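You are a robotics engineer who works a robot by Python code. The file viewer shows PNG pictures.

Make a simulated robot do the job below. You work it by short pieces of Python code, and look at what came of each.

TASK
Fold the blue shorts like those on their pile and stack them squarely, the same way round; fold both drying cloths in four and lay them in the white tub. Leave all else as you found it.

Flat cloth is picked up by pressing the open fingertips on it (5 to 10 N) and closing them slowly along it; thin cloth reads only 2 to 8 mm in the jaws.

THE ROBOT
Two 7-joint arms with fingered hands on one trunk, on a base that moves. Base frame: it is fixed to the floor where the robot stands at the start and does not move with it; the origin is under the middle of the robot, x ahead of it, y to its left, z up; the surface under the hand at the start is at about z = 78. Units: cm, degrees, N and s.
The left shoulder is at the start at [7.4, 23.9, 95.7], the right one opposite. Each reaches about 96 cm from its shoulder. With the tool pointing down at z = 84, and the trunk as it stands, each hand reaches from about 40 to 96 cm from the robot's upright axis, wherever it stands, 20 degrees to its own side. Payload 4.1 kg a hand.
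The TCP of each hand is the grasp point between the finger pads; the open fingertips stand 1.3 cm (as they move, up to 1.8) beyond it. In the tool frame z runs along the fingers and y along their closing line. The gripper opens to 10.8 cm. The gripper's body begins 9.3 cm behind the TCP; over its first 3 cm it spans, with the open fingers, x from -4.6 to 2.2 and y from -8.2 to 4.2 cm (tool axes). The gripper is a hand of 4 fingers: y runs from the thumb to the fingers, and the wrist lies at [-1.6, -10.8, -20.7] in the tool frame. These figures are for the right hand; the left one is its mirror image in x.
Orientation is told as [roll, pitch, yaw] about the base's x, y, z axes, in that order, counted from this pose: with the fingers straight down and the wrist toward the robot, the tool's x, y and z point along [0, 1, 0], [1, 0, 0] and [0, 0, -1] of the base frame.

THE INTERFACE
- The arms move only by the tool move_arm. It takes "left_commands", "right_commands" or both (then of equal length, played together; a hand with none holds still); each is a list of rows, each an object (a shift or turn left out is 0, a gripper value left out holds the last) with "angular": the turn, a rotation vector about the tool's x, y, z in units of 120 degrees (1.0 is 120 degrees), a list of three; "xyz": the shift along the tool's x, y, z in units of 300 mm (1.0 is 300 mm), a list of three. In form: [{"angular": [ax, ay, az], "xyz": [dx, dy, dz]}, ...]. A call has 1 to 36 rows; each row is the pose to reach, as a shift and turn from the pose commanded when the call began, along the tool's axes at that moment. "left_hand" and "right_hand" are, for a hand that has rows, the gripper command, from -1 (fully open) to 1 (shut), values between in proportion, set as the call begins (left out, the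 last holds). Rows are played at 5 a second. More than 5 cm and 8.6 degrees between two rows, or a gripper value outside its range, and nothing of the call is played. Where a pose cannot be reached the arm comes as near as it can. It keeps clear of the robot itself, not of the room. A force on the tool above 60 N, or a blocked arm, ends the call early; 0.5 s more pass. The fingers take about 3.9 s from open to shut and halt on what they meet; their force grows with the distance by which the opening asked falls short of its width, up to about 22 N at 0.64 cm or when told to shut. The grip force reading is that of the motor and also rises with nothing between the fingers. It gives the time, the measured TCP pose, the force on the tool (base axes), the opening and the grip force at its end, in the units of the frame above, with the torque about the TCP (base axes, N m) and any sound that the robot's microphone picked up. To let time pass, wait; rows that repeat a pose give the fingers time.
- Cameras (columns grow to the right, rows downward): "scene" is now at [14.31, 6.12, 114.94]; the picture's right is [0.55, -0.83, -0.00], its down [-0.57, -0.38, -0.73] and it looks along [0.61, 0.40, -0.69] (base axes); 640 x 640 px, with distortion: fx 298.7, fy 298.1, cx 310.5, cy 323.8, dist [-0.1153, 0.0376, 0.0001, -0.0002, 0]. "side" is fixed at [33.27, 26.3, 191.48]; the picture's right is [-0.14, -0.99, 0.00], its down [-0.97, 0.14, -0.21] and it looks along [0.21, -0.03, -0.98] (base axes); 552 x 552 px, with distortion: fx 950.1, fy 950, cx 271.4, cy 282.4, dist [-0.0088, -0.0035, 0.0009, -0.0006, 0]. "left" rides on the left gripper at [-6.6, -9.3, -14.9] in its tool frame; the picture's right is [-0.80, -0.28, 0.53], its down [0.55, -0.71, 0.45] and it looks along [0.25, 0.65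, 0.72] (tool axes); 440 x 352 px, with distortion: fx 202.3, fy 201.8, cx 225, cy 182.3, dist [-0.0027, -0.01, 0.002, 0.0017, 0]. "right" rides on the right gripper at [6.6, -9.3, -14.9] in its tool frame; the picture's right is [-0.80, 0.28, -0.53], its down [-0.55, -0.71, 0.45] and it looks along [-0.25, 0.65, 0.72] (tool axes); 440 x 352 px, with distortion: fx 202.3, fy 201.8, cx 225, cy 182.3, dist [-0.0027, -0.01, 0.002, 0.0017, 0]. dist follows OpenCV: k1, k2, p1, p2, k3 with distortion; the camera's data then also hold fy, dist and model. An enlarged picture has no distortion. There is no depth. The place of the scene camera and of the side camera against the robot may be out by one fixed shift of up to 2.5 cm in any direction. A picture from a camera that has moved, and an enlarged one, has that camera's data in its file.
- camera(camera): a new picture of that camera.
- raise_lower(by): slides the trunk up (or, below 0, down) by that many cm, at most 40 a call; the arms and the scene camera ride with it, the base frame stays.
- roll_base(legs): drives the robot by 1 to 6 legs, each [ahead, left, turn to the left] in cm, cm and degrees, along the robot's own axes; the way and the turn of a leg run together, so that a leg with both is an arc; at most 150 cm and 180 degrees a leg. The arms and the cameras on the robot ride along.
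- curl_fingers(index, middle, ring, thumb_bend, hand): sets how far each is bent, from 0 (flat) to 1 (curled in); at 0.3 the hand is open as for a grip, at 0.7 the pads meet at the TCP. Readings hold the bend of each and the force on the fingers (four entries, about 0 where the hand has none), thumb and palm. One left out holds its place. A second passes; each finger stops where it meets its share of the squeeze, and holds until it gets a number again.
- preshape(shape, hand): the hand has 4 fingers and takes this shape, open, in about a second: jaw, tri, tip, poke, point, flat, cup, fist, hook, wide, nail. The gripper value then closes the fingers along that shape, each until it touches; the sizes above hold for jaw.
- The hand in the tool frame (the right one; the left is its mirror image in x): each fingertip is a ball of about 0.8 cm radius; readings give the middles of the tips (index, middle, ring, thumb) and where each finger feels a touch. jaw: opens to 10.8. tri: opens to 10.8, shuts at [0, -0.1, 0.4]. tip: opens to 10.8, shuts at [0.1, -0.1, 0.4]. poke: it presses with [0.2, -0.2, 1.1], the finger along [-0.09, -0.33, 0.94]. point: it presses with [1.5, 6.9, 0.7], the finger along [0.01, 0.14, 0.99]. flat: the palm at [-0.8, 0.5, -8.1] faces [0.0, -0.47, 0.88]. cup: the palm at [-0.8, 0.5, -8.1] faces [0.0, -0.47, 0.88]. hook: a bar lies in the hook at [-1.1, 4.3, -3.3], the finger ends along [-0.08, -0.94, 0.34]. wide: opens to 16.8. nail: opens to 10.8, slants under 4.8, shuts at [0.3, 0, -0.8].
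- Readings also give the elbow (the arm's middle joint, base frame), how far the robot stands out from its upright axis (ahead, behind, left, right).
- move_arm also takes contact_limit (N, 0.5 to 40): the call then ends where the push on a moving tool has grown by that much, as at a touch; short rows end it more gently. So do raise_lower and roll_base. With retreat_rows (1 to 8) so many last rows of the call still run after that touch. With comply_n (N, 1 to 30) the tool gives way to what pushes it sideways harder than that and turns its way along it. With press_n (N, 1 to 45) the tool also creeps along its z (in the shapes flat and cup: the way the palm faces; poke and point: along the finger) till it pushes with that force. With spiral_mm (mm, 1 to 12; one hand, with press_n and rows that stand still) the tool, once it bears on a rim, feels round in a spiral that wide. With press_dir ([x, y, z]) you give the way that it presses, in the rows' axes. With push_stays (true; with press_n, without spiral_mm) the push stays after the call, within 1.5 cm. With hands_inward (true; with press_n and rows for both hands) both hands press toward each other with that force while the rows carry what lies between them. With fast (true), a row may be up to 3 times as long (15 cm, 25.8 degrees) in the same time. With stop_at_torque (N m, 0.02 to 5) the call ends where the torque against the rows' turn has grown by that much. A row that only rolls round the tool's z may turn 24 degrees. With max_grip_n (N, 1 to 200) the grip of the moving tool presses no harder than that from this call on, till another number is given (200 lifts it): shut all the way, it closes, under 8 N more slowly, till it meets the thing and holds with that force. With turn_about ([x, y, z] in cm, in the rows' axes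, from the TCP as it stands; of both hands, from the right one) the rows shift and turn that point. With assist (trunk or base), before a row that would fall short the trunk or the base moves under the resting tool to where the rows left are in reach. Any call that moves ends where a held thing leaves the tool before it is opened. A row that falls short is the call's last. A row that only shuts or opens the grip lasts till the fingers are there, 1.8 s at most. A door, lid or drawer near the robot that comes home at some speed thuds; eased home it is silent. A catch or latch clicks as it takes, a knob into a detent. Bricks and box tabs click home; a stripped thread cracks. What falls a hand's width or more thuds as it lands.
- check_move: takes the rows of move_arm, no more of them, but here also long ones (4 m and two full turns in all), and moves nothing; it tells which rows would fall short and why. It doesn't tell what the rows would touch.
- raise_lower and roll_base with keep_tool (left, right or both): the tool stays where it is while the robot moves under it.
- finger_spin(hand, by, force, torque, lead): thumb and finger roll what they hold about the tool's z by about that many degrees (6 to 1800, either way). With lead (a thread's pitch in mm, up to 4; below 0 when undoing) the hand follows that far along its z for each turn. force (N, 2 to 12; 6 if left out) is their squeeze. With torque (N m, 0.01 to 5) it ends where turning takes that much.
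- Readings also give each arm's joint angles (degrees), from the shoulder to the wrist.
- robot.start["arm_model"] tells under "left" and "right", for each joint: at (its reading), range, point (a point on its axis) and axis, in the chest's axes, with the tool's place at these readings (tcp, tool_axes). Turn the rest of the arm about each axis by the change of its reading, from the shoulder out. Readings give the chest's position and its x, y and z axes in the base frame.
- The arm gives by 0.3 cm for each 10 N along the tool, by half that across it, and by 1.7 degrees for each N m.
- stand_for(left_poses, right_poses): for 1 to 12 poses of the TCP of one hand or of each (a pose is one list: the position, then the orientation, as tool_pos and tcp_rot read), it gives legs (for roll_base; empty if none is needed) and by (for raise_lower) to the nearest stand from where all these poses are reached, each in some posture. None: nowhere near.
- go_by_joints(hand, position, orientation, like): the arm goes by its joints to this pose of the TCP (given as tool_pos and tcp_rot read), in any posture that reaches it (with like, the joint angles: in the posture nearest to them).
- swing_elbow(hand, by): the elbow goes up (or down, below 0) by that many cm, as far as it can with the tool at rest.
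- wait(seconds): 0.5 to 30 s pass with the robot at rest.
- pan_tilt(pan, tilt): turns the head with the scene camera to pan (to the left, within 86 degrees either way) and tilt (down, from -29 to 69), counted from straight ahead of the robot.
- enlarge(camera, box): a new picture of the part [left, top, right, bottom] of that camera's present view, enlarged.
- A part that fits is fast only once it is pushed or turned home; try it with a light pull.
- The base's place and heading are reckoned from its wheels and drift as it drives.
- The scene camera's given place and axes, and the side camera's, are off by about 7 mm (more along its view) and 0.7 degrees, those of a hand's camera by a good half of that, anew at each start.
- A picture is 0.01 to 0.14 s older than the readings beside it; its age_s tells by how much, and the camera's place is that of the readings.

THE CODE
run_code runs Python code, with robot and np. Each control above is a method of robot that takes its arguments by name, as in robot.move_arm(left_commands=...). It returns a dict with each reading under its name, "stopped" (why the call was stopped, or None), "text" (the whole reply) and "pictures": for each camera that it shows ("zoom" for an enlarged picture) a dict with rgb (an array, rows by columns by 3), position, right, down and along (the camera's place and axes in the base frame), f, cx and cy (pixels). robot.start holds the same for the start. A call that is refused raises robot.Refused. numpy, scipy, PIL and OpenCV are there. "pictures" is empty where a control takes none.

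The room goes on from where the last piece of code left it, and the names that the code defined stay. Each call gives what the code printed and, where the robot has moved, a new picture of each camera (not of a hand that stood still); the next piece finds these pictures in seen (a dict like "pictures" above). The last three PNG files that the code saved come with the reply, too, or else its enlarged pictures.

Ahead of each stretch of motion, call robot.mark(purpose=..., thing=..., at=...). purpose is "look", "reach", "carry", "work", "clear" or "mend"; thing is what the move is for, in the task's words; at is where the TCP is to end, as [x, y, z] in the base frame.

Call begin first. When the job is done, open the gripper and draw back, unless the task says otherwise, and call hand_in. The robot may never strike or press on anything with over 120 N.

Request:
begin()

```text
The code runs in /workdir/runs/start0.
t: 0.0
left_tool_pos: [48.31, 47.08, 93.68]
left_tcp_rot: [-0.1, 0.1, 0.0]
left_ft_force: [0.0, 0.0, 0.0]
left_moment: [0.0, 0.0, 0.0]
left_width: 10.77
left_finger_force: 0.0
left_shape: jaw
left_bend: [0.3, 0.3, 0.3, 0.3]
left_finger forces: [0.0, 0.0, 0.1, 0.1, 0.0, 0.0]
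left_fingertips: [[-0.83, 6.16, 0.3], [0.98, 6.2, 0.36], [2.75, 6.17, -0.03], [0.62, -6.06, 0.24]]
left_joint angles: [10.1, 85.7, 25.7, 128.8, 84.6, -92.0, 39.3]
left_elbow: [12.4, 62.0, 94.9]
right_tool_pos: [56.28, 0.68, 99.59]
right_tcp_rot: [0.0, 0.0, -0.1]
right_ft_force: [0.0, 0.0, 0.0]
right_moment: [0.0, 0.0, 0.0]
right_width: 10.79
right_finger_force: 0.0
right_shape: jaw
right_bend: [0.3, 0.3, 0.3, 0.3]
right_finger forces: [0.0, 0.0, 0.0, 0.1, 0.0, 0.0]
right_fingertips: [[0.91, 6.07, 0.36], [-1.05, 6.19, 0.42], [-2.75, 6.24, -0.02], [-0.73, -6.06, 0.22]]
right_joint angles: [107.5, 44.0, -62.1, 96.1, -101.2, 96.9, -106.0]
right_elbow: [42.4, -33.6, 114.2]
trunk travel left (down, up): [-46.3, 47.7]
robot x, y, heading: [-0.47, -0.06, 0.0]
stands out: [64.0, 29.0, 70.0, 40.0]
chest position: [0.32, 0.17, 95.65]
chest axes: [[1.0, 0.0, -0.0034], [0.0, 1.0, -0.0018], [0.0034, 0.0018, 1.0]]
head pan, tilt: [33.5, 43.1]
at 0 s; pictures: scene, right, left, side
```

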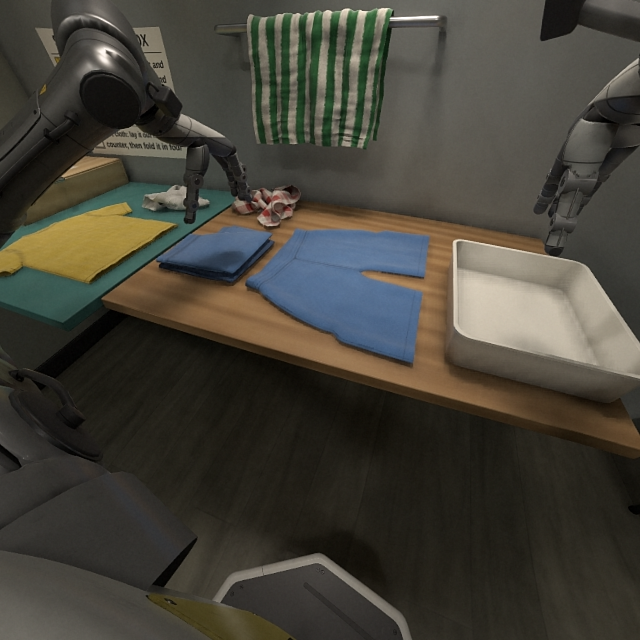

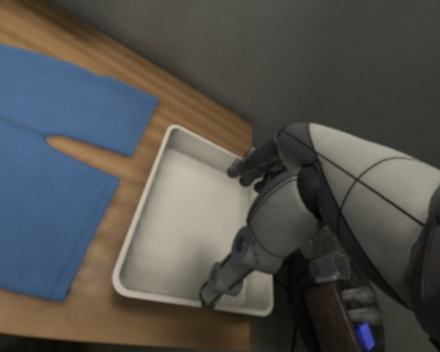

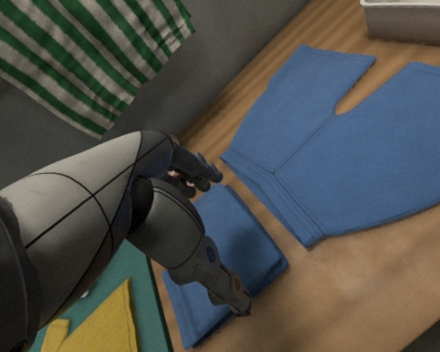

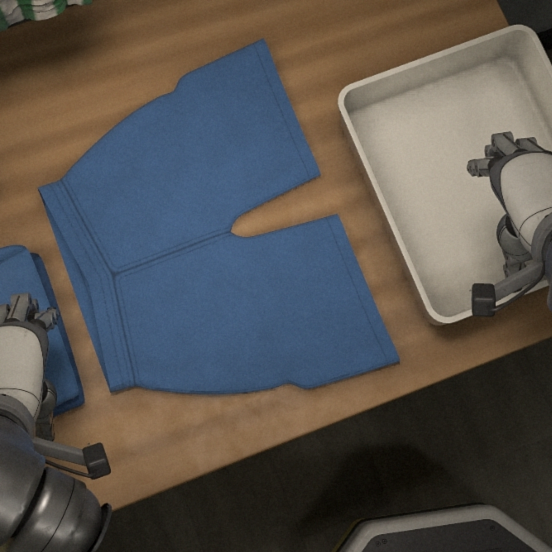

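```python
from PIL import Image
import json
print(robot.start.keys())
for k,v in robot.start['pictures'].items():
    print(k,{a:(b if a!='rgb' else b.shape) for a,b in v.items()})
print(robot.start['arm_model'])
def zoom(cam,box,name):
    r=robot.enlarge(camera=cam,box=box)
    p=r['pictures']['zoom']
    Image.fromarray(p['rgb']).save(name)
    return p
z1=zoom('scene',[20,10,220,210],'z1.png')
z2=zoom('scene',[140,170,320,350],'z2.png')
z3=zoom('scene',[210,0,450,240],'z3.png')
print({a:(b if a!='rgb' else b.shape) for a,b in z1.items()})
```

```text
dict_keys(['stopped', 'text', 't', 'left_tool_pos', 'left_tcp_rot', 'left_ft_force', 'left_moment', 'left_width', 'left_finger_force', 'left_shape', 'left_bend', 'left_finger forces', 'left_fingertips', 'left_joint angles', 'left_elbow', 'right_tool_pos', 'right_tcp_rot', 'right_ft_force', 'right_moment', 'right_width', 'right_finger_force', 'right_shape', 'right_bend', 'right_finger forces', 'right_fingertips', 'right_joint angles', 'right_elbow', 'trunk travel left (down, up)', 'robot x, y, heading', 'stands out', 'chest position', 'chest axes', 'head pan, tilt', 'pictures', 'arm_model'])
scene {'position': array([ 14.31,   6.12, 114.94]), 'right': array([ 5.521e-01, -8.338e-01, -4.000e-04]), 'down': array([-0.572 , -0.3784, -0.7277]), 'along': array([ 0.6066,  0.402 , -0.6859]), 'f': 298.7, 'cx': 310.5, 'cy': 323.8, 'fy': 298.1, 'dist': array([-1.153e-01,  3.760e-02,  1.000e-04, -2.000e-04,  0.000e+00]), 'model': 'radial', 'age_s': 0.037, 'rgb': (640, 640, 3)}
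right {'position': array([ 46.96,   7.31, 114.44]), 'right': array([ 0.2815, -0.7979,  0.5331]), 'down': array([-0.7061, -0.5484, -0.4481]), 'along': array([ 0.6498, -0.2503, -0.7177]), 'f': 202.3, 'cx': 225.0, 'cy': 182.3, 'fy': 201.8, 'dist': array([-0.0027, -0.01  ,  0.002 ,  0.0017,  0.    ]), 'model': 'radial', 'age_s': 0.023, 'rgb': (352, 440, 3)}
left {'position': array([ 39.03,  40.55, 108.6 ]), 'right': array([-0.2834, -0.7984, -0.5312]), 'down': array([-0.7059,  0.5486, -0.448 ]), 'along': array([ 0.6491,  0.248 , -0.7191]), 'f': 202.3, 'cx': 225.0, 'cy': 182.3, 'fy': 201.8, 'dist': array([-0.0027, -0.01  ,  0.002 ,  0.0017,  0.    ]), 'model': 'radial', 'age_s': 0.02, 'rgb': (352, 440, 3)}
side {'position': array([ 33.27,  26.3 , 191.48]), 'right': array([-0.1409, -0.99  ,  0.    ]), 'down': array([-0.9675,  0.1377, -0.2122]), 'along': array([ 0.2101, -0.0299, -0.9772]), 'f': 950.1, 'cx': 271.4, 'cy': 282.4, 'fy': 950.0, 'dist': array([-0.0088, -0.0035,  0.0009, -0.0006,  0.    ]), 'model': 'radial', 'age_s': 0.038, 'rgb': (552, 552, 3)}
{'left': {'at': [10.14, 85.69, 25.7, 128.84, 84.64, -92.04, 39.33], 'range': [[-66.0, 170.0], [-23.0, 147.0], [-147.0, 147.0], [2.0, 144.0], [-164.0, 164.0], [-115.0, 115.0], [-172.0, 172.0]], 'point': [[6.68, 16.4, 0.08], [7.06, 23.75, 0.13], [7.81, 35.18, -0.65], [12.11, 61.82, -0.63], [20.15, 57.53, 5.58], [36.75, 48.32, 19.2], [40.08, 48.33, 14.82]], 'axis': [[0.001, -0.9548, -0.2972], [0.9838, -0.0523, 0.1714], [-0.0648, -0.9956, 0.0678], [0.5773, -0.0928, -0.8112], [-0.5933, 0.6349, -0.4949], [-0.5046, -0.7723, -0.3859], [-0.6056, -0.0019, 0.7957]], 'slides': [False, False, False, False, False, False, False], 'tcp': [47.67, 46.75, -1.45], 'tool_axes': [[0.0003, 1.0, 0.0026], [1.0, -0.0003, 0.0048], [0.0048, 0.0026, -1.0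]]}, 'right': {'at': [107.46, 43.96, -62.15, 96.15, -101.19, 96.94, -106.02], 'range': [[-66.0, 170.0], [-23.0, 147.0], [-147.0, 147.0], [2.0, 144.0], [-164.0, 164.0], [-115.0, 115.0], [-172.0, 172.0]], 'point': [[6.68, -16.74, 0.02], [8.74, -23.26, 2.72], [18.51, -27.3, 7.21], [42.06, -33.83, 18.67], [46.35, -24.55, 22.81], [44.65, -1.34, 24.97], [47.99, -1.33, 20.6]], 'axis': [[-0.001, -0.9559, 0.2938], [0.3031, -0.2803, -0.9108], [0.8504, -0.3518, 0.3913], [-0.4689, -0.1694, 0.8668], [0.1462, 0.953, 0.2654], [-0.7635, 0.2793, -0.5823], [0.6067, 0.0015, -0.7949]], 'slides': [False, False, False, False, False, False, False], 'tcp': [55.61, 0.33, 4.35], 'tool_axes': [[0.0018, 1.0, 0.0033], [1.0, -0.0018, 0.0061], [0.0062, 0.0032, -1.0]]}}
{'position': array([ 14.31,   6.12, 114.94]), 'right': array([ 5.521e-01, -8.338e-01, -4.000e-04]), 'down': array([-0.572 , -0.3784, -0.7277]), 'along': array([ 0.6066,  0.402 , -0.6859]), 'f': 839.4, 'cx': 897.0, 'cy': 969.1, 'age_s': 0.037, 'rgb': (640, 640, 3)}
at 0 s; pictures: z1.png, z2.png, z3.png
```

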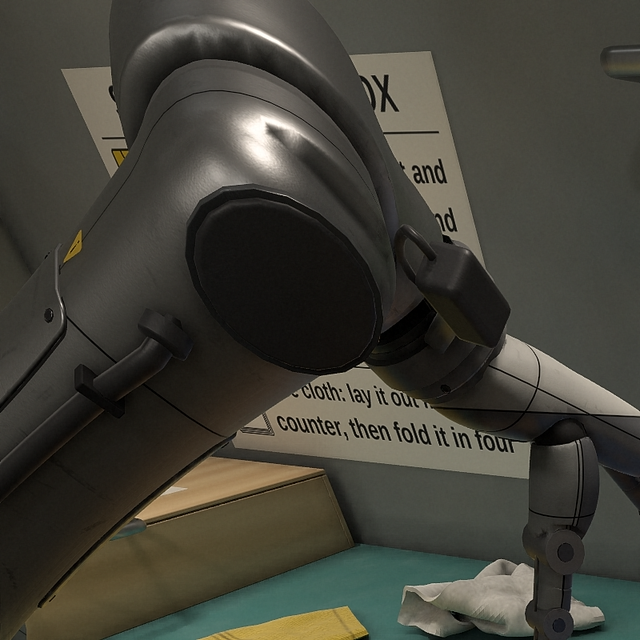

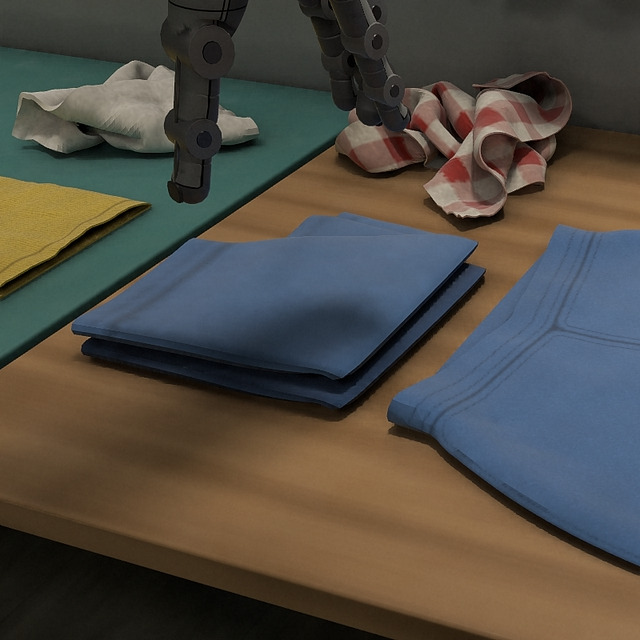

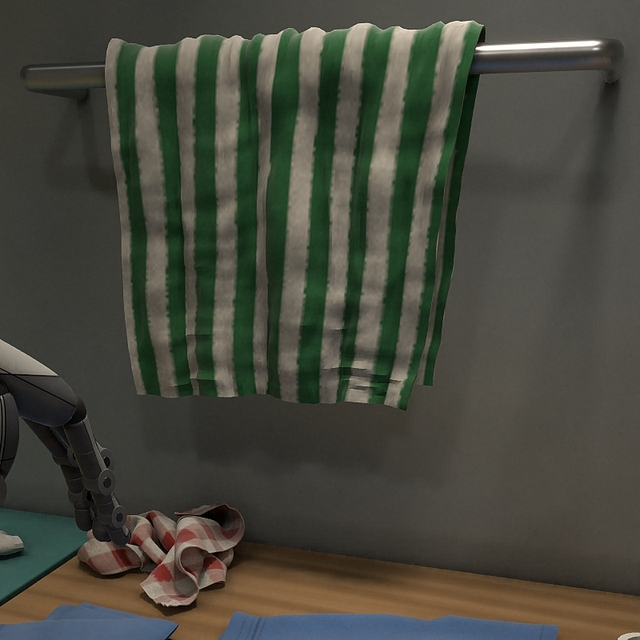

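```python
z1=zoom('left',[140,160,330,350],'z1.png')
z2=zoom('side',[0,170,260,430],'z2.png')
z3=zoom('scene',[0,130,240,370],'z3.png')
```

```text
at 0 s; pictures: z1.png, z2.png, z3.png
```

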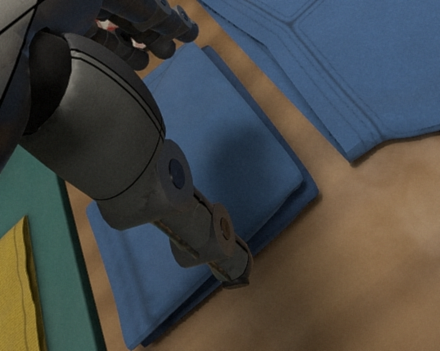

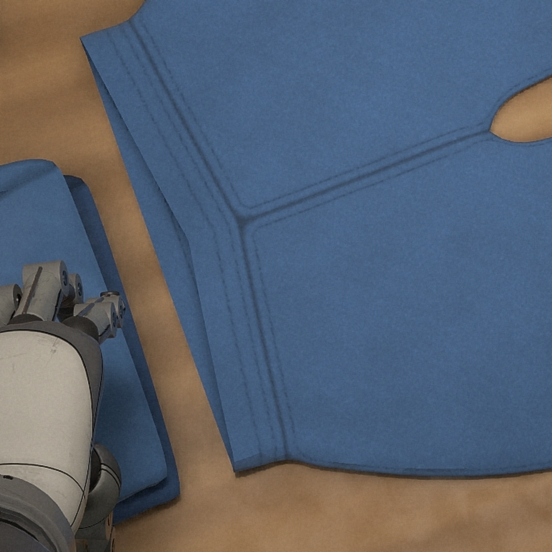

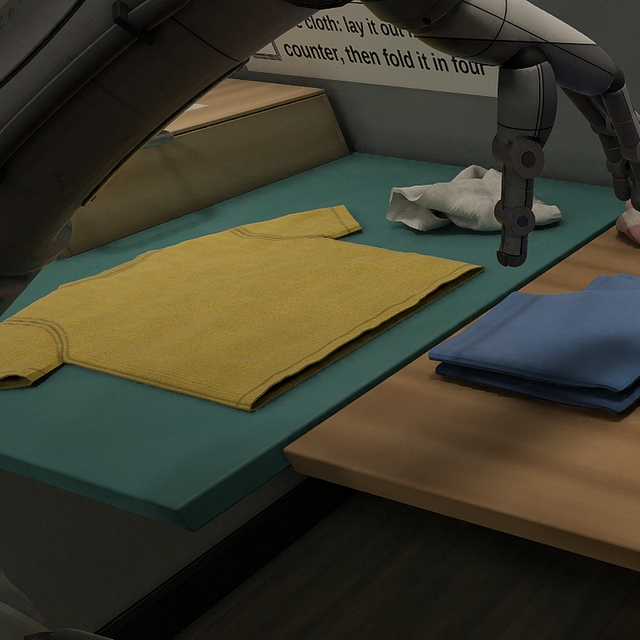

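```python
import cv2
from PIL import ImageDraw
from scipy.spatial.transform import Rotation as Rot
np.set_printoptions(precision=2,suppress=True)
def Kd(p):
    K=np.array([[p['f'],0,p['cx']],[0,p.get('fy',p['f']),p['cy']],[0,0,1.]])
    d=np.array(p.get('dist',np.zeros(5)),float)
    return K,d
def Rc(p): return np.array([p['right'],p['down'],p['along']],float)
def ray(p,u,v):
    K,d=Kd(p)
    n=cv2.undistortPointsIter(np.array([[[u,v]]],float),K,d,None,None,(cv2.TERM_CRITERIA_COUNT|cv2.TERM_CRITERIA_EPS,100,1e-9))[0,0]
    r=Rc(p).T@np.array([n[0],n[1],1.])
    return np.array(p['position'],float),r/np.linalg.norm(r)
def onz(p,u,v,z=78.):
    o,r=ray(p,u,v); return o+r*(z-o[2])/r[2]
def proj(p,P):
    P=np.asarray(P,float); sh=P.shape[:-1]
    c=(P.reshape(-1,3)-p['position'])@Rc(p).T
    K,d=Kd(p)
    z=np.where(c[:,2]>1e-3,c[:,2],np.nan)
    x=c[:,0]/z;y=c[:,1]/z;r2=x*x+y*y
    k=1+d[0]*r2+d[1]*r2**2+d[4]*r2**3
    xd=x*k+2*d[2]*x*y+d[3]*(r2+2*x*x); yd=y*k+d[2]*(r2+2*y*y)+2*d[3]*x*y
    bad=r2>4
    uv=np.stack([K[0,0]*xd+K[0,2],K[1,1]*yd+K[1,2]],-1); uv[bad]=np.nan
    return uv.reshape(sh+(2,))
def tri(*obs):
    A=np.zeros((3,3));b=np.zeros(3);rs=[]
    for p,u,v in obs:
        o,r=ray(p,u,v);M=np.eye(3)-np.outer(r,r);A+=M;b+=M@o;rs.append((o,M))
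    P=np.linalg.solve(A,b)
    return P,[round(float(np.linalg.norm(M@(P-o))),2) for o,M in rs]
S0=robot.start['pictures']
sc,sd=S0['scene'],S0['side']
print('front edge side',onz(sd,110,512),onz(sd,552,333))
print('front edge scene',onz(sc,101,299),onz(sc,640,449))
print('back edge scene',onz(sc,310,202),onz(sc,545,240))
print('left edge scene',onz(sc,101,299),onz(sc,231,205))
pts={'waist far':((297,230),(38,188),(220,156)),'waist near':((246,283),(110,394),(307,250)),'crotch':((361,272),(231,232),(335,112)),'hem near out':((412,365),(399,363),None),'hem near in':((421,292),(339,214),None),'hem far in':((424,277),(320,176),(375,57)),'hem far out':((430,237),(264,39),(302,44))}
for k,(a,b,c) in pts.items():
    print(k,onz(sc,*a),onz(sd,*b),onz(S0['left'],*c) if c else None,tri((sc,*a),(sd,*b)))
```

```text
front edge side [33.3  45.23 78.  ] [46.69 -9.9  78.  ]
front edge scene [29.07 68.63 78.  ] [ 50.89 -22.13  78.  ]
back edge scene [95.74 60.25 78.  ] [112.88  -8.67  78.  ]
left edge scene [29.07 68.63 78.  ] [79.96 80.79 78.  ]
waist far [76.4  51.71 78.  ] [73.74 50.   78.  ] [74.39 49.82 78.  ] (array([73.16, 49.5 , 79.87]), [0.14, 0.14])
waist near [49.98 46.22 78.  ] [46.91 43.79 78.  ] [47.45 43.62 78.  ] (array([46.77, 43.09, 81.08]), [0.32, 0.32])
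crotch [67.25 27.69 78.  ] [64.69 26.87 78.  ] [65.69 26.94 78.  ] (array([64.23, 26.68, 80.02]), [0.21, 0.21])
hem near out [47.91  8.98 78.  ] [45.71  9.06 78.  ] None (array([45.54,  9.1 , 80.45]), [0.33, 0.33])
hem near in [67.64 13.99 78.  ] [65.09 13.29 78.  ] None (array([64.49, 13.53, 80.18]), [0.01, 0.01])
hem far in [73.47 15.17 78.  ] [70.32 14.87 78.  ] [71.37 15.05 78.  ] (array([69.66, 14.85, 80.29]), [0.27, 0.27])
hem far out [93.62 19.71 78.  ] [89.77 19.22 78.  ] [90.44 18.74 78.  ] (array([88.76, 19.12, 80.19]), [0.25, 0.25])
at 0 s; pictures: none, as the robot has not moved
```

```python
R0=np.array([[0,1,0],[1,0,0],[0,0,-1.]]).T
def rpy2R(r): return Rot.from_euler('xyz',r,degrees=True).as_matrix()@R0
def R2rpy(R): return Rot.from_matrix(R@R0.T).as_euler('xyz',degrees=True)
def tips(r,h):
    return np.array(r[h+'_tool_pos'])+np.array(r[h+'_fingertips'])@rpy2R(r[h+'_tcp_rot']).T
def overlay(p,P,name,col=(255,0,0),rad=3):
    im=Image.fromarray(p['rgb']).copy();d=ImageDraw.Draw(im)
    for u,v in proj(p,np.array(P)):
        if np.isfinite(u): d.ellipse([u-rad,v-rad,u+rad,v+rad],outline=col)
    im.save(name)
st=robot.start
T=np.vstack([tips(st,'left'),tips(st,'right')]);print(T)
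za=zoom('scene',[160,140,280,260],'a.png');overlay(za,T,'a.png')
zb=zoom('side',[432,110,552,300],'b.png');overlay(zb,T,'b.png')
zc=zoom('scene',[500,150,620,270],'c.png');overlay(zc,T,'c.png')
L,Rr=S0['left'],S0['right']
print(tri((L,335,112),(Rr,47,139)),tri((L,302,44),(Rr,158,98)),tri((L,375,57),(Rr,131,157)),tri((L,411,62),(Rr,119,179)))
print(proj(za,T),proj(zb,T),proj(zc,T))
```

```text
[[54.47 46.25 93.37]
 [54.51 48.06 93.31]
 [54.48 49.83 93.69]
 [42.25 47.7  93.45]
 [62.35  1.58 99.23]
 [62.47 -0.38 99.17]
 [62.52 -2.08 99.61]
 [50.22 -0.04 99.37]]
(array([65.61, 26.87, 77.85]), [0.17, 0.17]) (array([89.12, 19.44, 79.11]), [0.29, 0.29]) (array([71.38, 15.  , 77.93]), [0.04, 0.04]) (array([65.47, 13.76, 78.31]), [0.2, 0.2])
[[ 487.98  364.23]
 [ 453.84  355.51]
 [ 418.17  336.12]
 [ 208.53  471.33]
 [1932.89  407.68]
 [2019.29  425.62]
 [2108.94  423.57]
 [1986.05  619.79]] [[ -901.64   585.38]
 [ -951.17   591.55]
 [-1002.66   597.22]
 [ -910.91   928.47]
 [  304.89   161.24]
 [  358.61   151.25]
 [  408.74   139.3 ]
 [  417.75   487.02]] [[-1180.39   331.14]
 [-1212.45   322.95]
 [-1245.95   304.74]
 [-1442.84   431.73]
 [  176.64   371.95]
 [  257.78   388.8 ]
 [  341.98   386.87]
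 [  226.56   571.15]]
at 0 s; pictures: a.png, b.png, c.png
```

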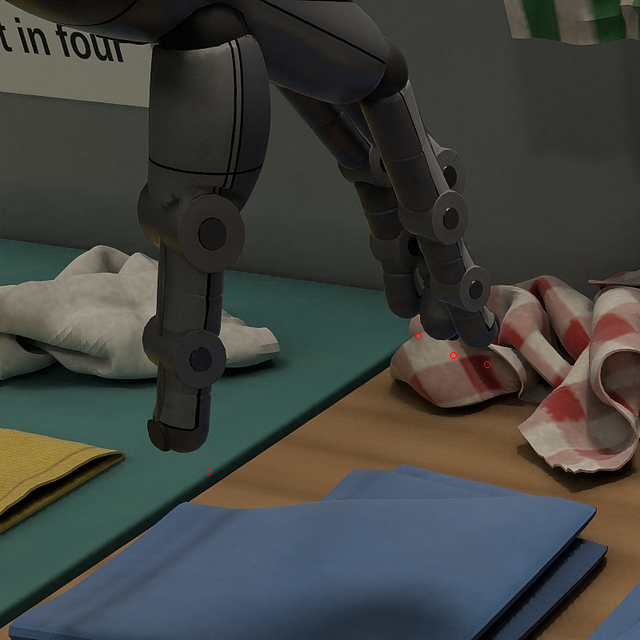

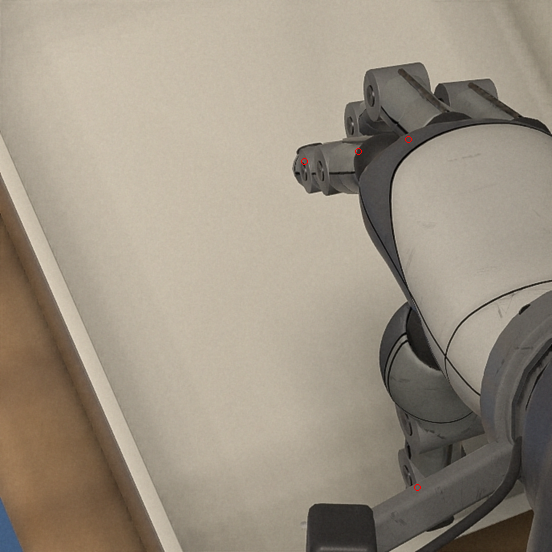

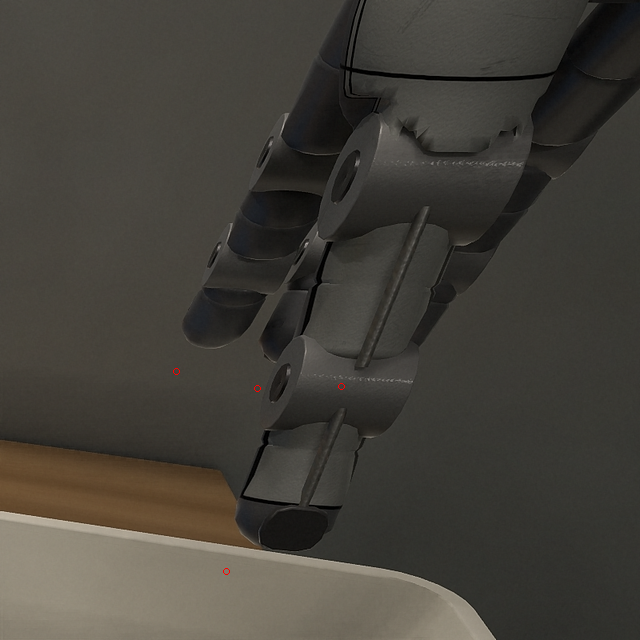

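```python
from scipy.optimize import least_squares
def corr(p,sh,rv):
    q=dict(p);R=Rot.from_rotvec(np.radians(rv)).as_matrix()@Rc(p)
    q['right'],q['down'],q['along']=R;q['position']=np.array(p['position'])+sh;return q
fo=[(za,0,(477,326)),(za,1,(440,318)),(za,2,(402,298)),(za,3,(183,428)),(zc,4,(213,322)),(zc,7,(284,512))]
feat={'waist far':{'sc':(297,230),'sd':(38,188),'L':(220,156)},'waist near':{'sc':(246,283),'sd':(110,394),'L':(307,250)},
'crotch':{'sc':(361,272),'sd':(231,232),'L':(335,112),'R':(47,139)},'hno':{'sc':(412,365),'sd':(399,363),'R':(63,301)},'hni':{'sc':(421,292),'sd':(339,214),'L':(411,62),'R':(119,179)},
'hfi':{'sc':(424,277),'sd':(320,176),'L':(375,57),'R':(131,157)},'hfo':{'sc':(430,237),'sd':(264,39),'L':(302,44),'R':(158,98)}}
names=list(feat)
def res(x):
    c={'sc':corr(sc,x[0:3],x[3:6]),'sd':corr(sd,x[6:9],x[9:12]),'L':corr(L,x[12:15],x[15:18]),'R':corr(Rr,x[18:21],x[21:24])}
    r=[]
    for p,i,uv in fo: r+=list((proj(corr(p,x[0:3],x[3:6]),T[i])-uv)/5)
    r+=list((proj(corr(zb,x[6:9],x[9:12]),T[4])-(311,163))/6)
    for j,n in enumerate(names):
        P=np.array([x[25+2*j],x[26+2*j],x[24]])
        for k,uv in feat[n].items(): r+=list((proj(c[k],P)-uv)/1.2)
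    r+=list(x[0:3]/1.5)+list(x[3:6]/.5)+list(x[6:9]/1.5)+list(x[9:12]/.5)+list(x[12:15]/.25)+list(x[15:18]/.3)+list(x[18:21]/.25)+list(x[21:24]/.3)
    return np.array(r)
x0=np.r_[np.zeros(24),78,np.concatenate([onz(sd,*feat[n]['sd'])[:2] for n in names])]
s=least_squares(res,x0);print(s.x[:24].reshape(-1,6),s.x[24],s.x[25:].reshape(-1,2),s.cost);print(s.fun)
CAL=s.x.copy()
```

```text
[[ 0.39  0.27 -1.85 -0.22 -0.2   0.09]
 [ 0.28 -0.34 -1.68 -0.32  0.15 -0.01]
 [ 0.1  -0.17  0.05 -0.06 -0.13 -0.01]
 [-0.23 -0.04  0.18  0.28  0.06 -0.17]] 78.49348744502012 [[73.96 49.47]
 [47.59 43.35]
 [65.11 26.71]
 [46.55  9.15]
 [65.35 13.55]
 [70.75 14.96]
 [89.78 19.18]] 20.354626270110856
[-0.29 -0.25  0.11 -0.33  0.39 -0.26  0.35 -0.03  0.55 -0.21 -0.39  0.25
  0.46  1.09  0.34 -0.61  0.11  0.19 -0.25  0.12 -0.46  2.73 -0.14  0.02
 -0.68 -0.87  0.18 -0.58  0.11 -0.25  1.46  0.2  -0.51 -1.47 -0.66 -0.51
  0.5  -0.94 -0.28  0.74  0.82 -0.06 -0.95  0.98 -0.5  -0.45  0.92  0.43
 -0.55 -0.17 -0.24 -0.78  1.44 -0.11 -0.54 -0.54 -0.37  0.21  0.3   0.02
 -1.35  1.07  0.94  1.38  0.26  0.18 -1.23 -0.44 -0.4   0.18  0.18 -0.23
 -1.12 -0.65  0.3  -0.02  0.41 -0.7   0.2  -0.21 -0.44 -0.03 -0.92 -0.14
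  0.71  0.94  0.19 -0.57]
at 0 s; pictures: none, as the robot has not moved
```

```python
# scene rotation error expressed in camera axes
sc_rv_cam=Rc(sc)@np.zeros(3)
def fix(p,cam):
    if cam=='scene': return corr(p,CAL[0:3],CAL[3:6])
    if cam=='side': return corr(p,CAL[6:9]+SIDE_D,CAL[9:12])
    if cam=='left': return corr(p,CAL[12:15]*0,CAL[15:18])
    if cam=='right': return corr(p,CAL[18:21]*0,CAL[21:24])
SIDE_D=np.zeros(3)
scf,sdf=fix(sc,'scene'),fix(sd,'side')
a,b=onz(sdf,110,512),onz(sdf,552,333);print(a,b,np.degrees(np.arctan2(b[0]-a[0],a[1]-b[1])))
a,b=onz(scf,101,299),onz(scf,640,449);print(a,b,np.degrees(np.arctan2(b[0]-a[0],a[1]-b[1])))
TH=13.5
def Rz(a): return Rot.from_euler('z',a,degrees=True).as_matrix()
def W(P): return np.asarray(P,float)@Rz(TH).T   # table -> base
def U(P): return np.asarray(P,float)@Rz(TH)     # base -> table
def top(p,ur,vr,z=78.3,s=10,name=None,grid=5,gain=1.3,marks=None):
    us=np.arange(ur[1],ur[0],-1/s);vs=np.arange(vr[1],vr[0],-1/s)
    G=np.stack(list(np.meshgrid(us,vs,indexing='ij'))+[np.full((len(us),len(vs)),z)],-1)
    uv=np.nan_to_num(proj(p,W(G)),nan=-10).astype(np.float32)
    im=cv2.remap(p['rgb'],uv[...,0],uv[...,1],cv2.INTER_CUBIC)
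    im=np.clip(im.astype(float)*gain,0,255).astype(np.uint8)
    raw=im.copy()
    I=Image.fromarray(im);d=ImageDraw.Draw(I,'RGBA')
    if grid:
        for u in range(int(np.ceil(ur[0]/grid))*grid,int(ur[1])+1,grid):
            y=(ur[1]-u)*s;d.line([0,y,I.width,y],fill=(255,255,255,45));d.text((2,y-10),str(u),fill=(255,255,0,255))
        for v in range(int(np.ceil(vr[0]/grid))*grid,int(vr[1])+1,grid):
            x=(vr[1]-v)*s;d.line([x,0,x,I.height],fill=(255,255,255,45));d.text((x+2,2),str(v),fill=(255,255,0,255))
    if marks is not None:
        for m in marks:
            x=(vr[1]-m[1])*s;y=(ur[1]-m[0])*s;d.ellipse([x-3,y-3,x+3,y+3],outline=(255,0,0,255))
    if name: I.save(name)
    return raw
top(scf,(35,110),(-45,75),s=8,name='a.png')
top(sdf,(35,105),(-35,50),s=10,name='b.png')
top(fix(L,'left'),(40,100),(0,65),s=12,z=80,name='c.png')
```

```text
[34.24 44.81 78.  ] [47.46 -9.51 78.  ] 13.682228607423061
[29.   65.77 78.  ] [ 49.79 -20.68  78.  ] 13.523613264568842
at 0 s; pictures: a.png, b.png, c.png
```

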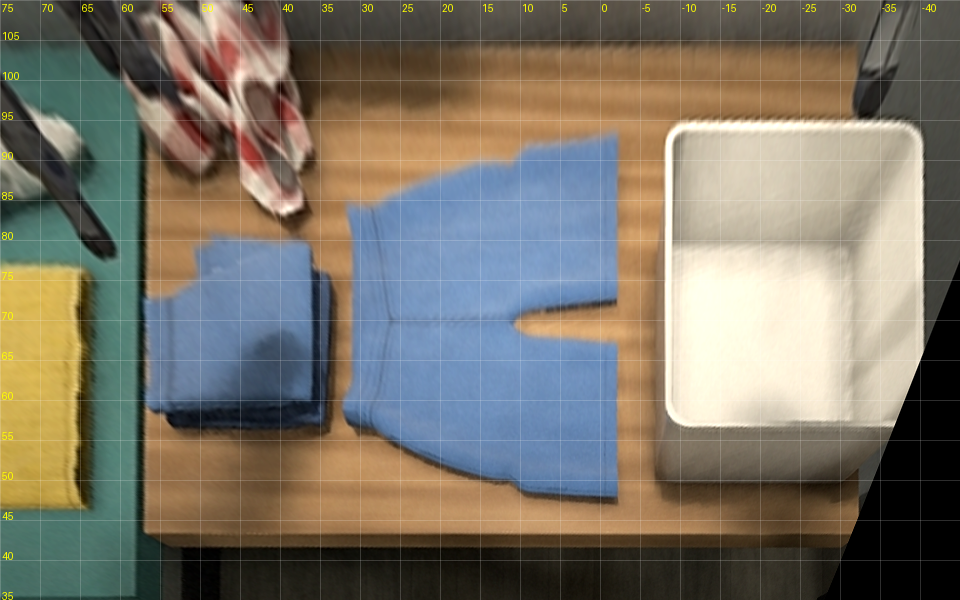

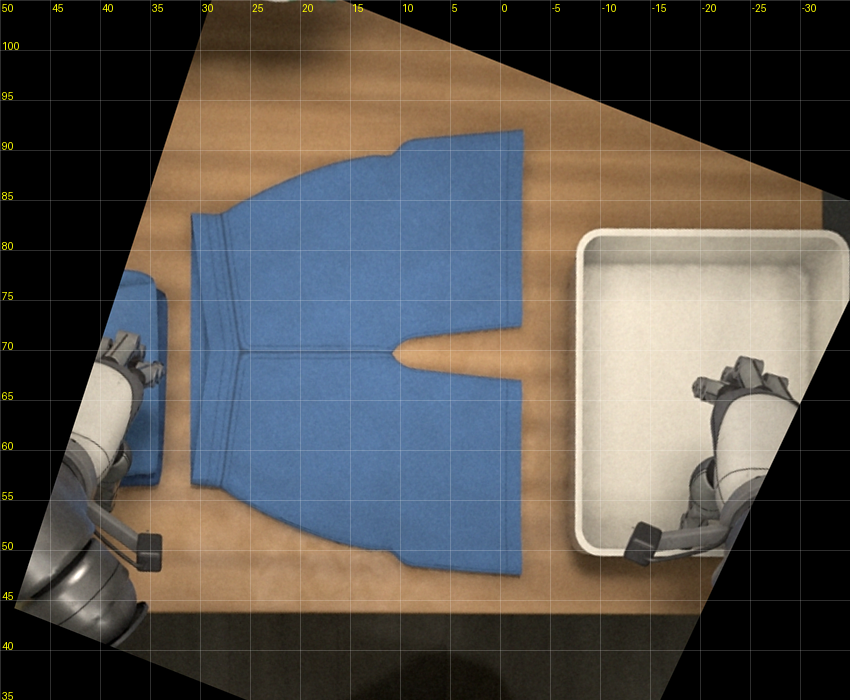

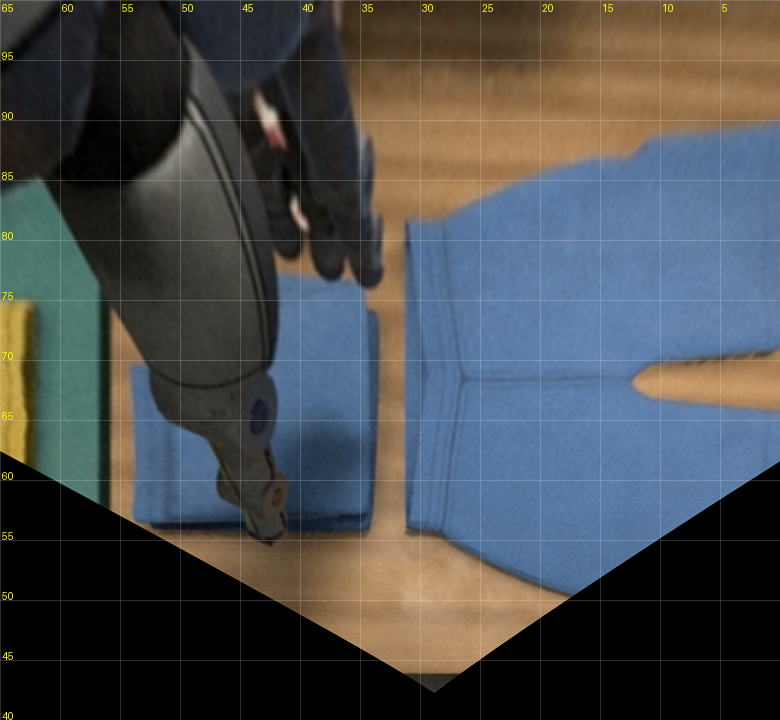

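```python
robot.mark(purpose='reach',thing='blue shorts',at=W([52.8,64,113.7]).tolist())
r=robot.raise_lower(by=20);print(r['stopped'])
r=robot.roll_base(legs=[[2.4,17.3,13.5]]);print(r['text'])
r=robot.pan_tilt(pan=15,tilt=38);print(r['text'])
```

```text
None
t: 5.2
left_tool_pos: [36.49, 74.6, 113.69]
left_tcp_rot: [-0.1, 0.2, 13.4]
left_ft_force: [0.5, 0.1, 0.0]
left_moment: [-0.18, 0.05, -0.1]
left_width: 10.77
left_finger_force: 0.1
left_shape: jaw
left_bend: [0.3, 0.3, 0.3, 0.3]
left_finger forces: [0.0, 0.1, 0.1, 0.0, 0.1, 0.1]
left_fingertips: [[-0.83, 6.16, 0.3], [0.98, 6.2, 0.36], [2.75, 6.17, -0.03], [0.62, -6.06, 0.24]]
left_joint angles: [10.1, 85.6, 25.8, 128.9, 84.7, -92.2, 39.4]
left_elbow: [-1.9, 80.7, 114.8]
right_tool_pos: [55.06, 31.32, 119.62]
right_tcp_rot: [-0.1, 0.1, 13.3]
right_ft_force: [-1.7, 0.4, -0.5]
right_moment: [-0.1, -0.18, 0.09]
right_width: 10.79
right_finger_force: 0.1
right_shape: jaw
right_bend: [0.3, 0.3, 0.3, 0.3]
right_finger forces: [0.0, 0.1, 0.0, 0.0, 0.1, 0.0]
right_fingertips: [[0.91, 6.07, 0.36], [-1.05, 6.19, 0.42], [-2.75, 6.24, -0.02], [-0.73, -6.06, 0.22]]
right_joint angles: [107.4, 44.0, -62.1, 96.2, -101.2, 97.1, -106.0]
right_elbow: [49.6, -5.3, 134.3]
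trunk travel left (down, up): [-66.4, 27.6]
robot x, y, heading: [0.8, 16.96, 13.6]
stands out: [64.0, 29.0, 70.0, 40.0]
chest position: [0.79, 17.86, 115.68]
chest axes: [[0.9726, 0.2326, -0.0033], [-0.2327, 0.9726, -0.0018], [0.0028, 0.0025, 1.0]]
head pan, tilt: [33.5, 43.1]
t: 6.4
left_tool_pos: [36.51, 74.61, 113.68]
left_tcp_rot: [-0.1, 0.2, 13.4]
left_ft_force: [0.6, 0.7, -0.4]
left_moment: [-0.22, -0.19, 0.06]
left_width: 10.77
left_finger_force: 0.0
left_shape: jaw
left_bend: [0.3, 0.3, 0.3, 0.3]
left_finger forces: [0.0, 0.0, 0.0, 0.0, 0.0, 0.0]
left_fingertips: [[-0.83, 6.16, 0.3], [0.98, 6.2, 0.36], [2.75, 6.17, -0.03], [0.62, -6.06, 0.24]]
left_joint angles: [10.1, 85.6, 25.9, 128.9, 84.7, -92.2, 39.3]
left_elbow: [-1.9, 80.7, 114.8]
right_tool_pos: [55.06, 31.33, 119.62]
right_tcp_rot: [-0.1, 0.1, 13.3]
right_ft_force: [0.0, 0.6, -0.4]
right_moment: [-0.02, 0.04, 0.15]
right_width: 10.79
right_finger_force: 0.1
right_shape: jaw
right_bend: [0.3, 0.3, 0.3, 0.3]
right_finger forces: [0.0, 0.0, 0.0, 0.0, 0.1, 0.0]
right_fingertips: [[0.91, 6.07, 0.36], [-1.05, 6.19, 0.42], [-2.75, 6.24, -0.02], [-0.73, -6.06, 0.22]]
right_joint angles: [107.4, 43.9, -62.1, 96.2, -101.2, 97.1, -106.0]
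right_elbow: [49.6, -5.3, 134.3]
trunk travel left (down, up): [-66.4, 27.6]
robot x, y, heading: [0.8, 16.94, 13.5]
stands out: [64.0, 29.0, 70.0, 40.0]
chest position: [0.8, 17.84, 115.68]
chest axes: [[0.9726, 0.2324, -0.0034], [-0.2324, 0.9726, -0.0018], [0.0029, 0.0025, 1.0]]
head pan, tilt: [15.1, 37.9]
at 6 s; pictures: scene, right, left, side
```

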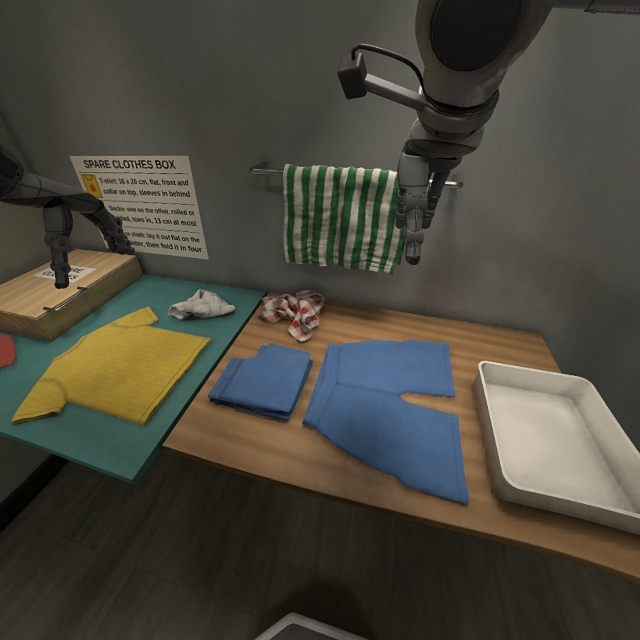

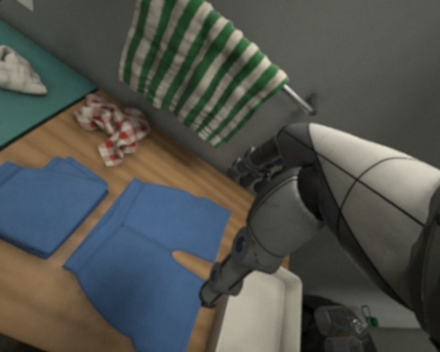

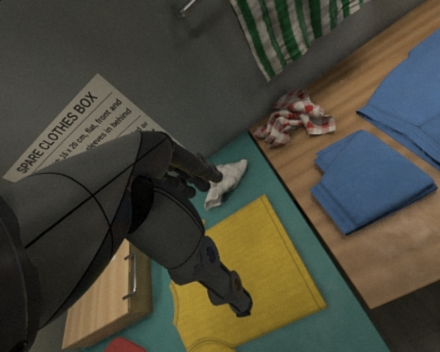

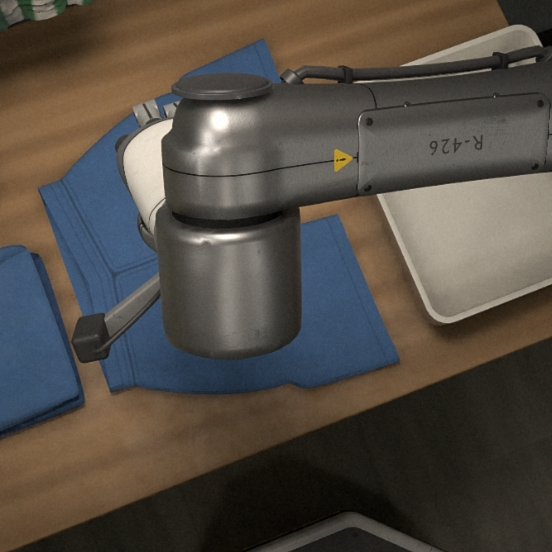

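```python
S1=seen
z1=zoom('scene',[60,135,220,295],'z1.png')
z2=zoom('scene',[200,320,320,440],'z2.png')
z3=zoom('left',[300,120,440,240],'z3.png')
for z,n in((z2,'z2.png'),(z3,'z3.png')):
    Image.fromarray(np.clip(z['rgb']*1.6,0,255).astype(np.uint8)).resize((z['rgb'].shape[1]*3//2,z['rgb'].shape[0]*3//2),Image.LANCZOS).save(n)
```

```text
at 6 s; pictures: z1.png, z2.png, z3.png
```

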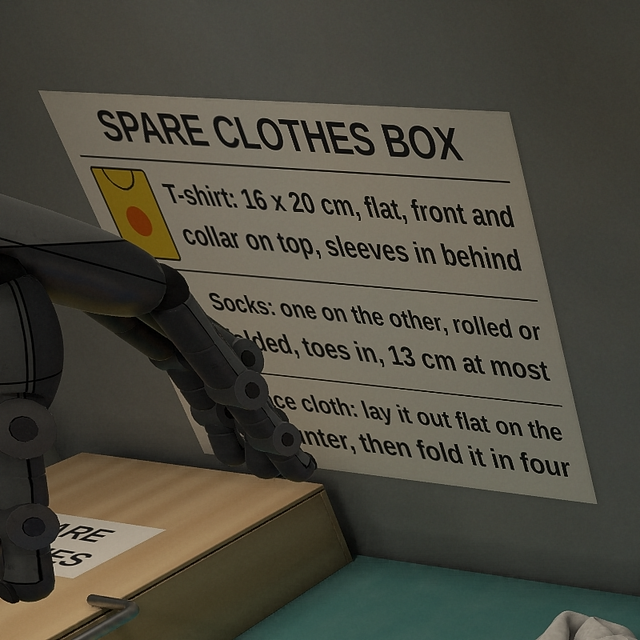

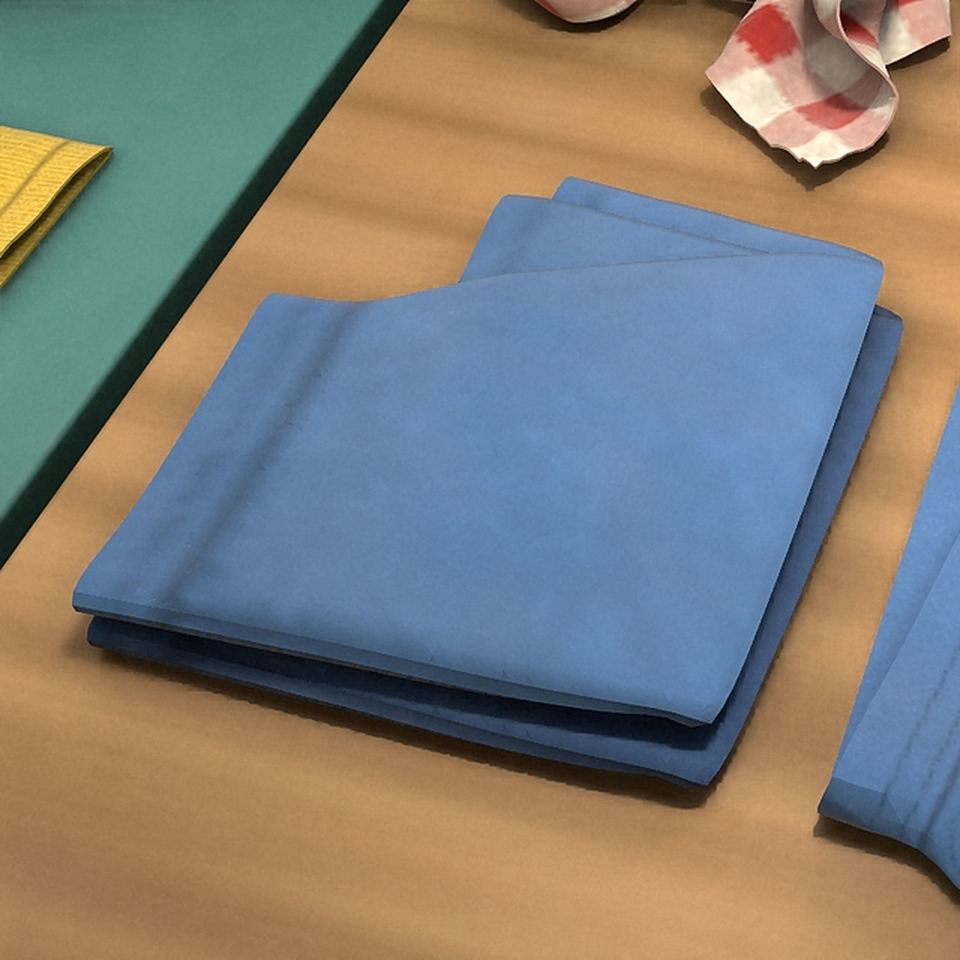

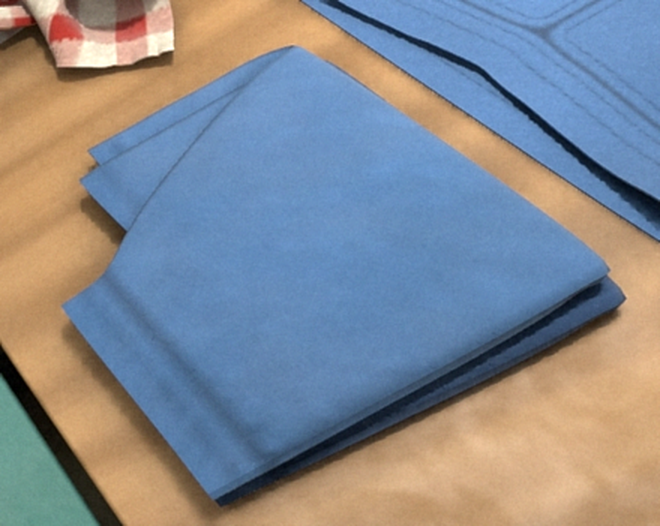

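```python
# keep scene rotation error in the camera's own axes
E_sc=Rc(scf)@Rc(sc).T
E_L=Rc(fix(L,'left'))@Rc(L).T; E_R=Rc(fix(Rr,'right'))@Rc(Rr).T
def fix(p,cam):
    q=dict(p)
    if cam=='side': return corr(p,CAL[6:9]+SIDE_D,CAL[9:12])
    E={'scene':E_sc,'left':E_L,'right':E_R}[cam]
    q['right'],q['down'],q['along']=E@Rc(p)
    if cam=='scene': q['position']=np.array(p['position'])+CAL[0:3]
    return q
print(np.degrees(Rot.from_matrix(E_sc).as_rotvec()))
A,B=fix(z2,'scene'),fix(z3,'left')
for n,a,b in [('NL',(75,597),(215,495)),('NR',(712,722),(608,270)),('FR',(882,265),(295,47)),('FL',(268,294),(63,305)),('leg1',(505,196),(82,181)),('leg2',(568,178),(89,151)),('NR2',(712,783),(626,298))]:
    P,e=tri((A,a[0]/1.5,a[1]/1.5),(B,b[0]/1.5,b[1]/1.5));print(n,U(P),e)
top(fix(S1['scene'],'scene'),(40,110),(-40,65),s=9,name='a.png')
z4=zoom('scene',[240,140,470,370],'z4.png')
z5=zoom('scene',[250,275,340,365],'z5.png')
```

```text
[-0.22 -0.2   0.09]
NL [56.45 53.62 80.04] [0.04, 0.04]
NR [57.36 34.61 79.76] [0.08, 0.08]
FR [76.1  34.78 79.72] [0.12, 0.12]
FL [69.21 53.89 80.13] [0.03, 0.03]
leg1 [76.14 48.43 79.66] [0.06, 0.06]
leg2 [78.03 46.84 79.25] [0.05, 0.05]
NR2 [56.42 34.4  78.26] [0.11, 0.11]
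at 6 s; pictures: a.png, z4.png, z5.png
```

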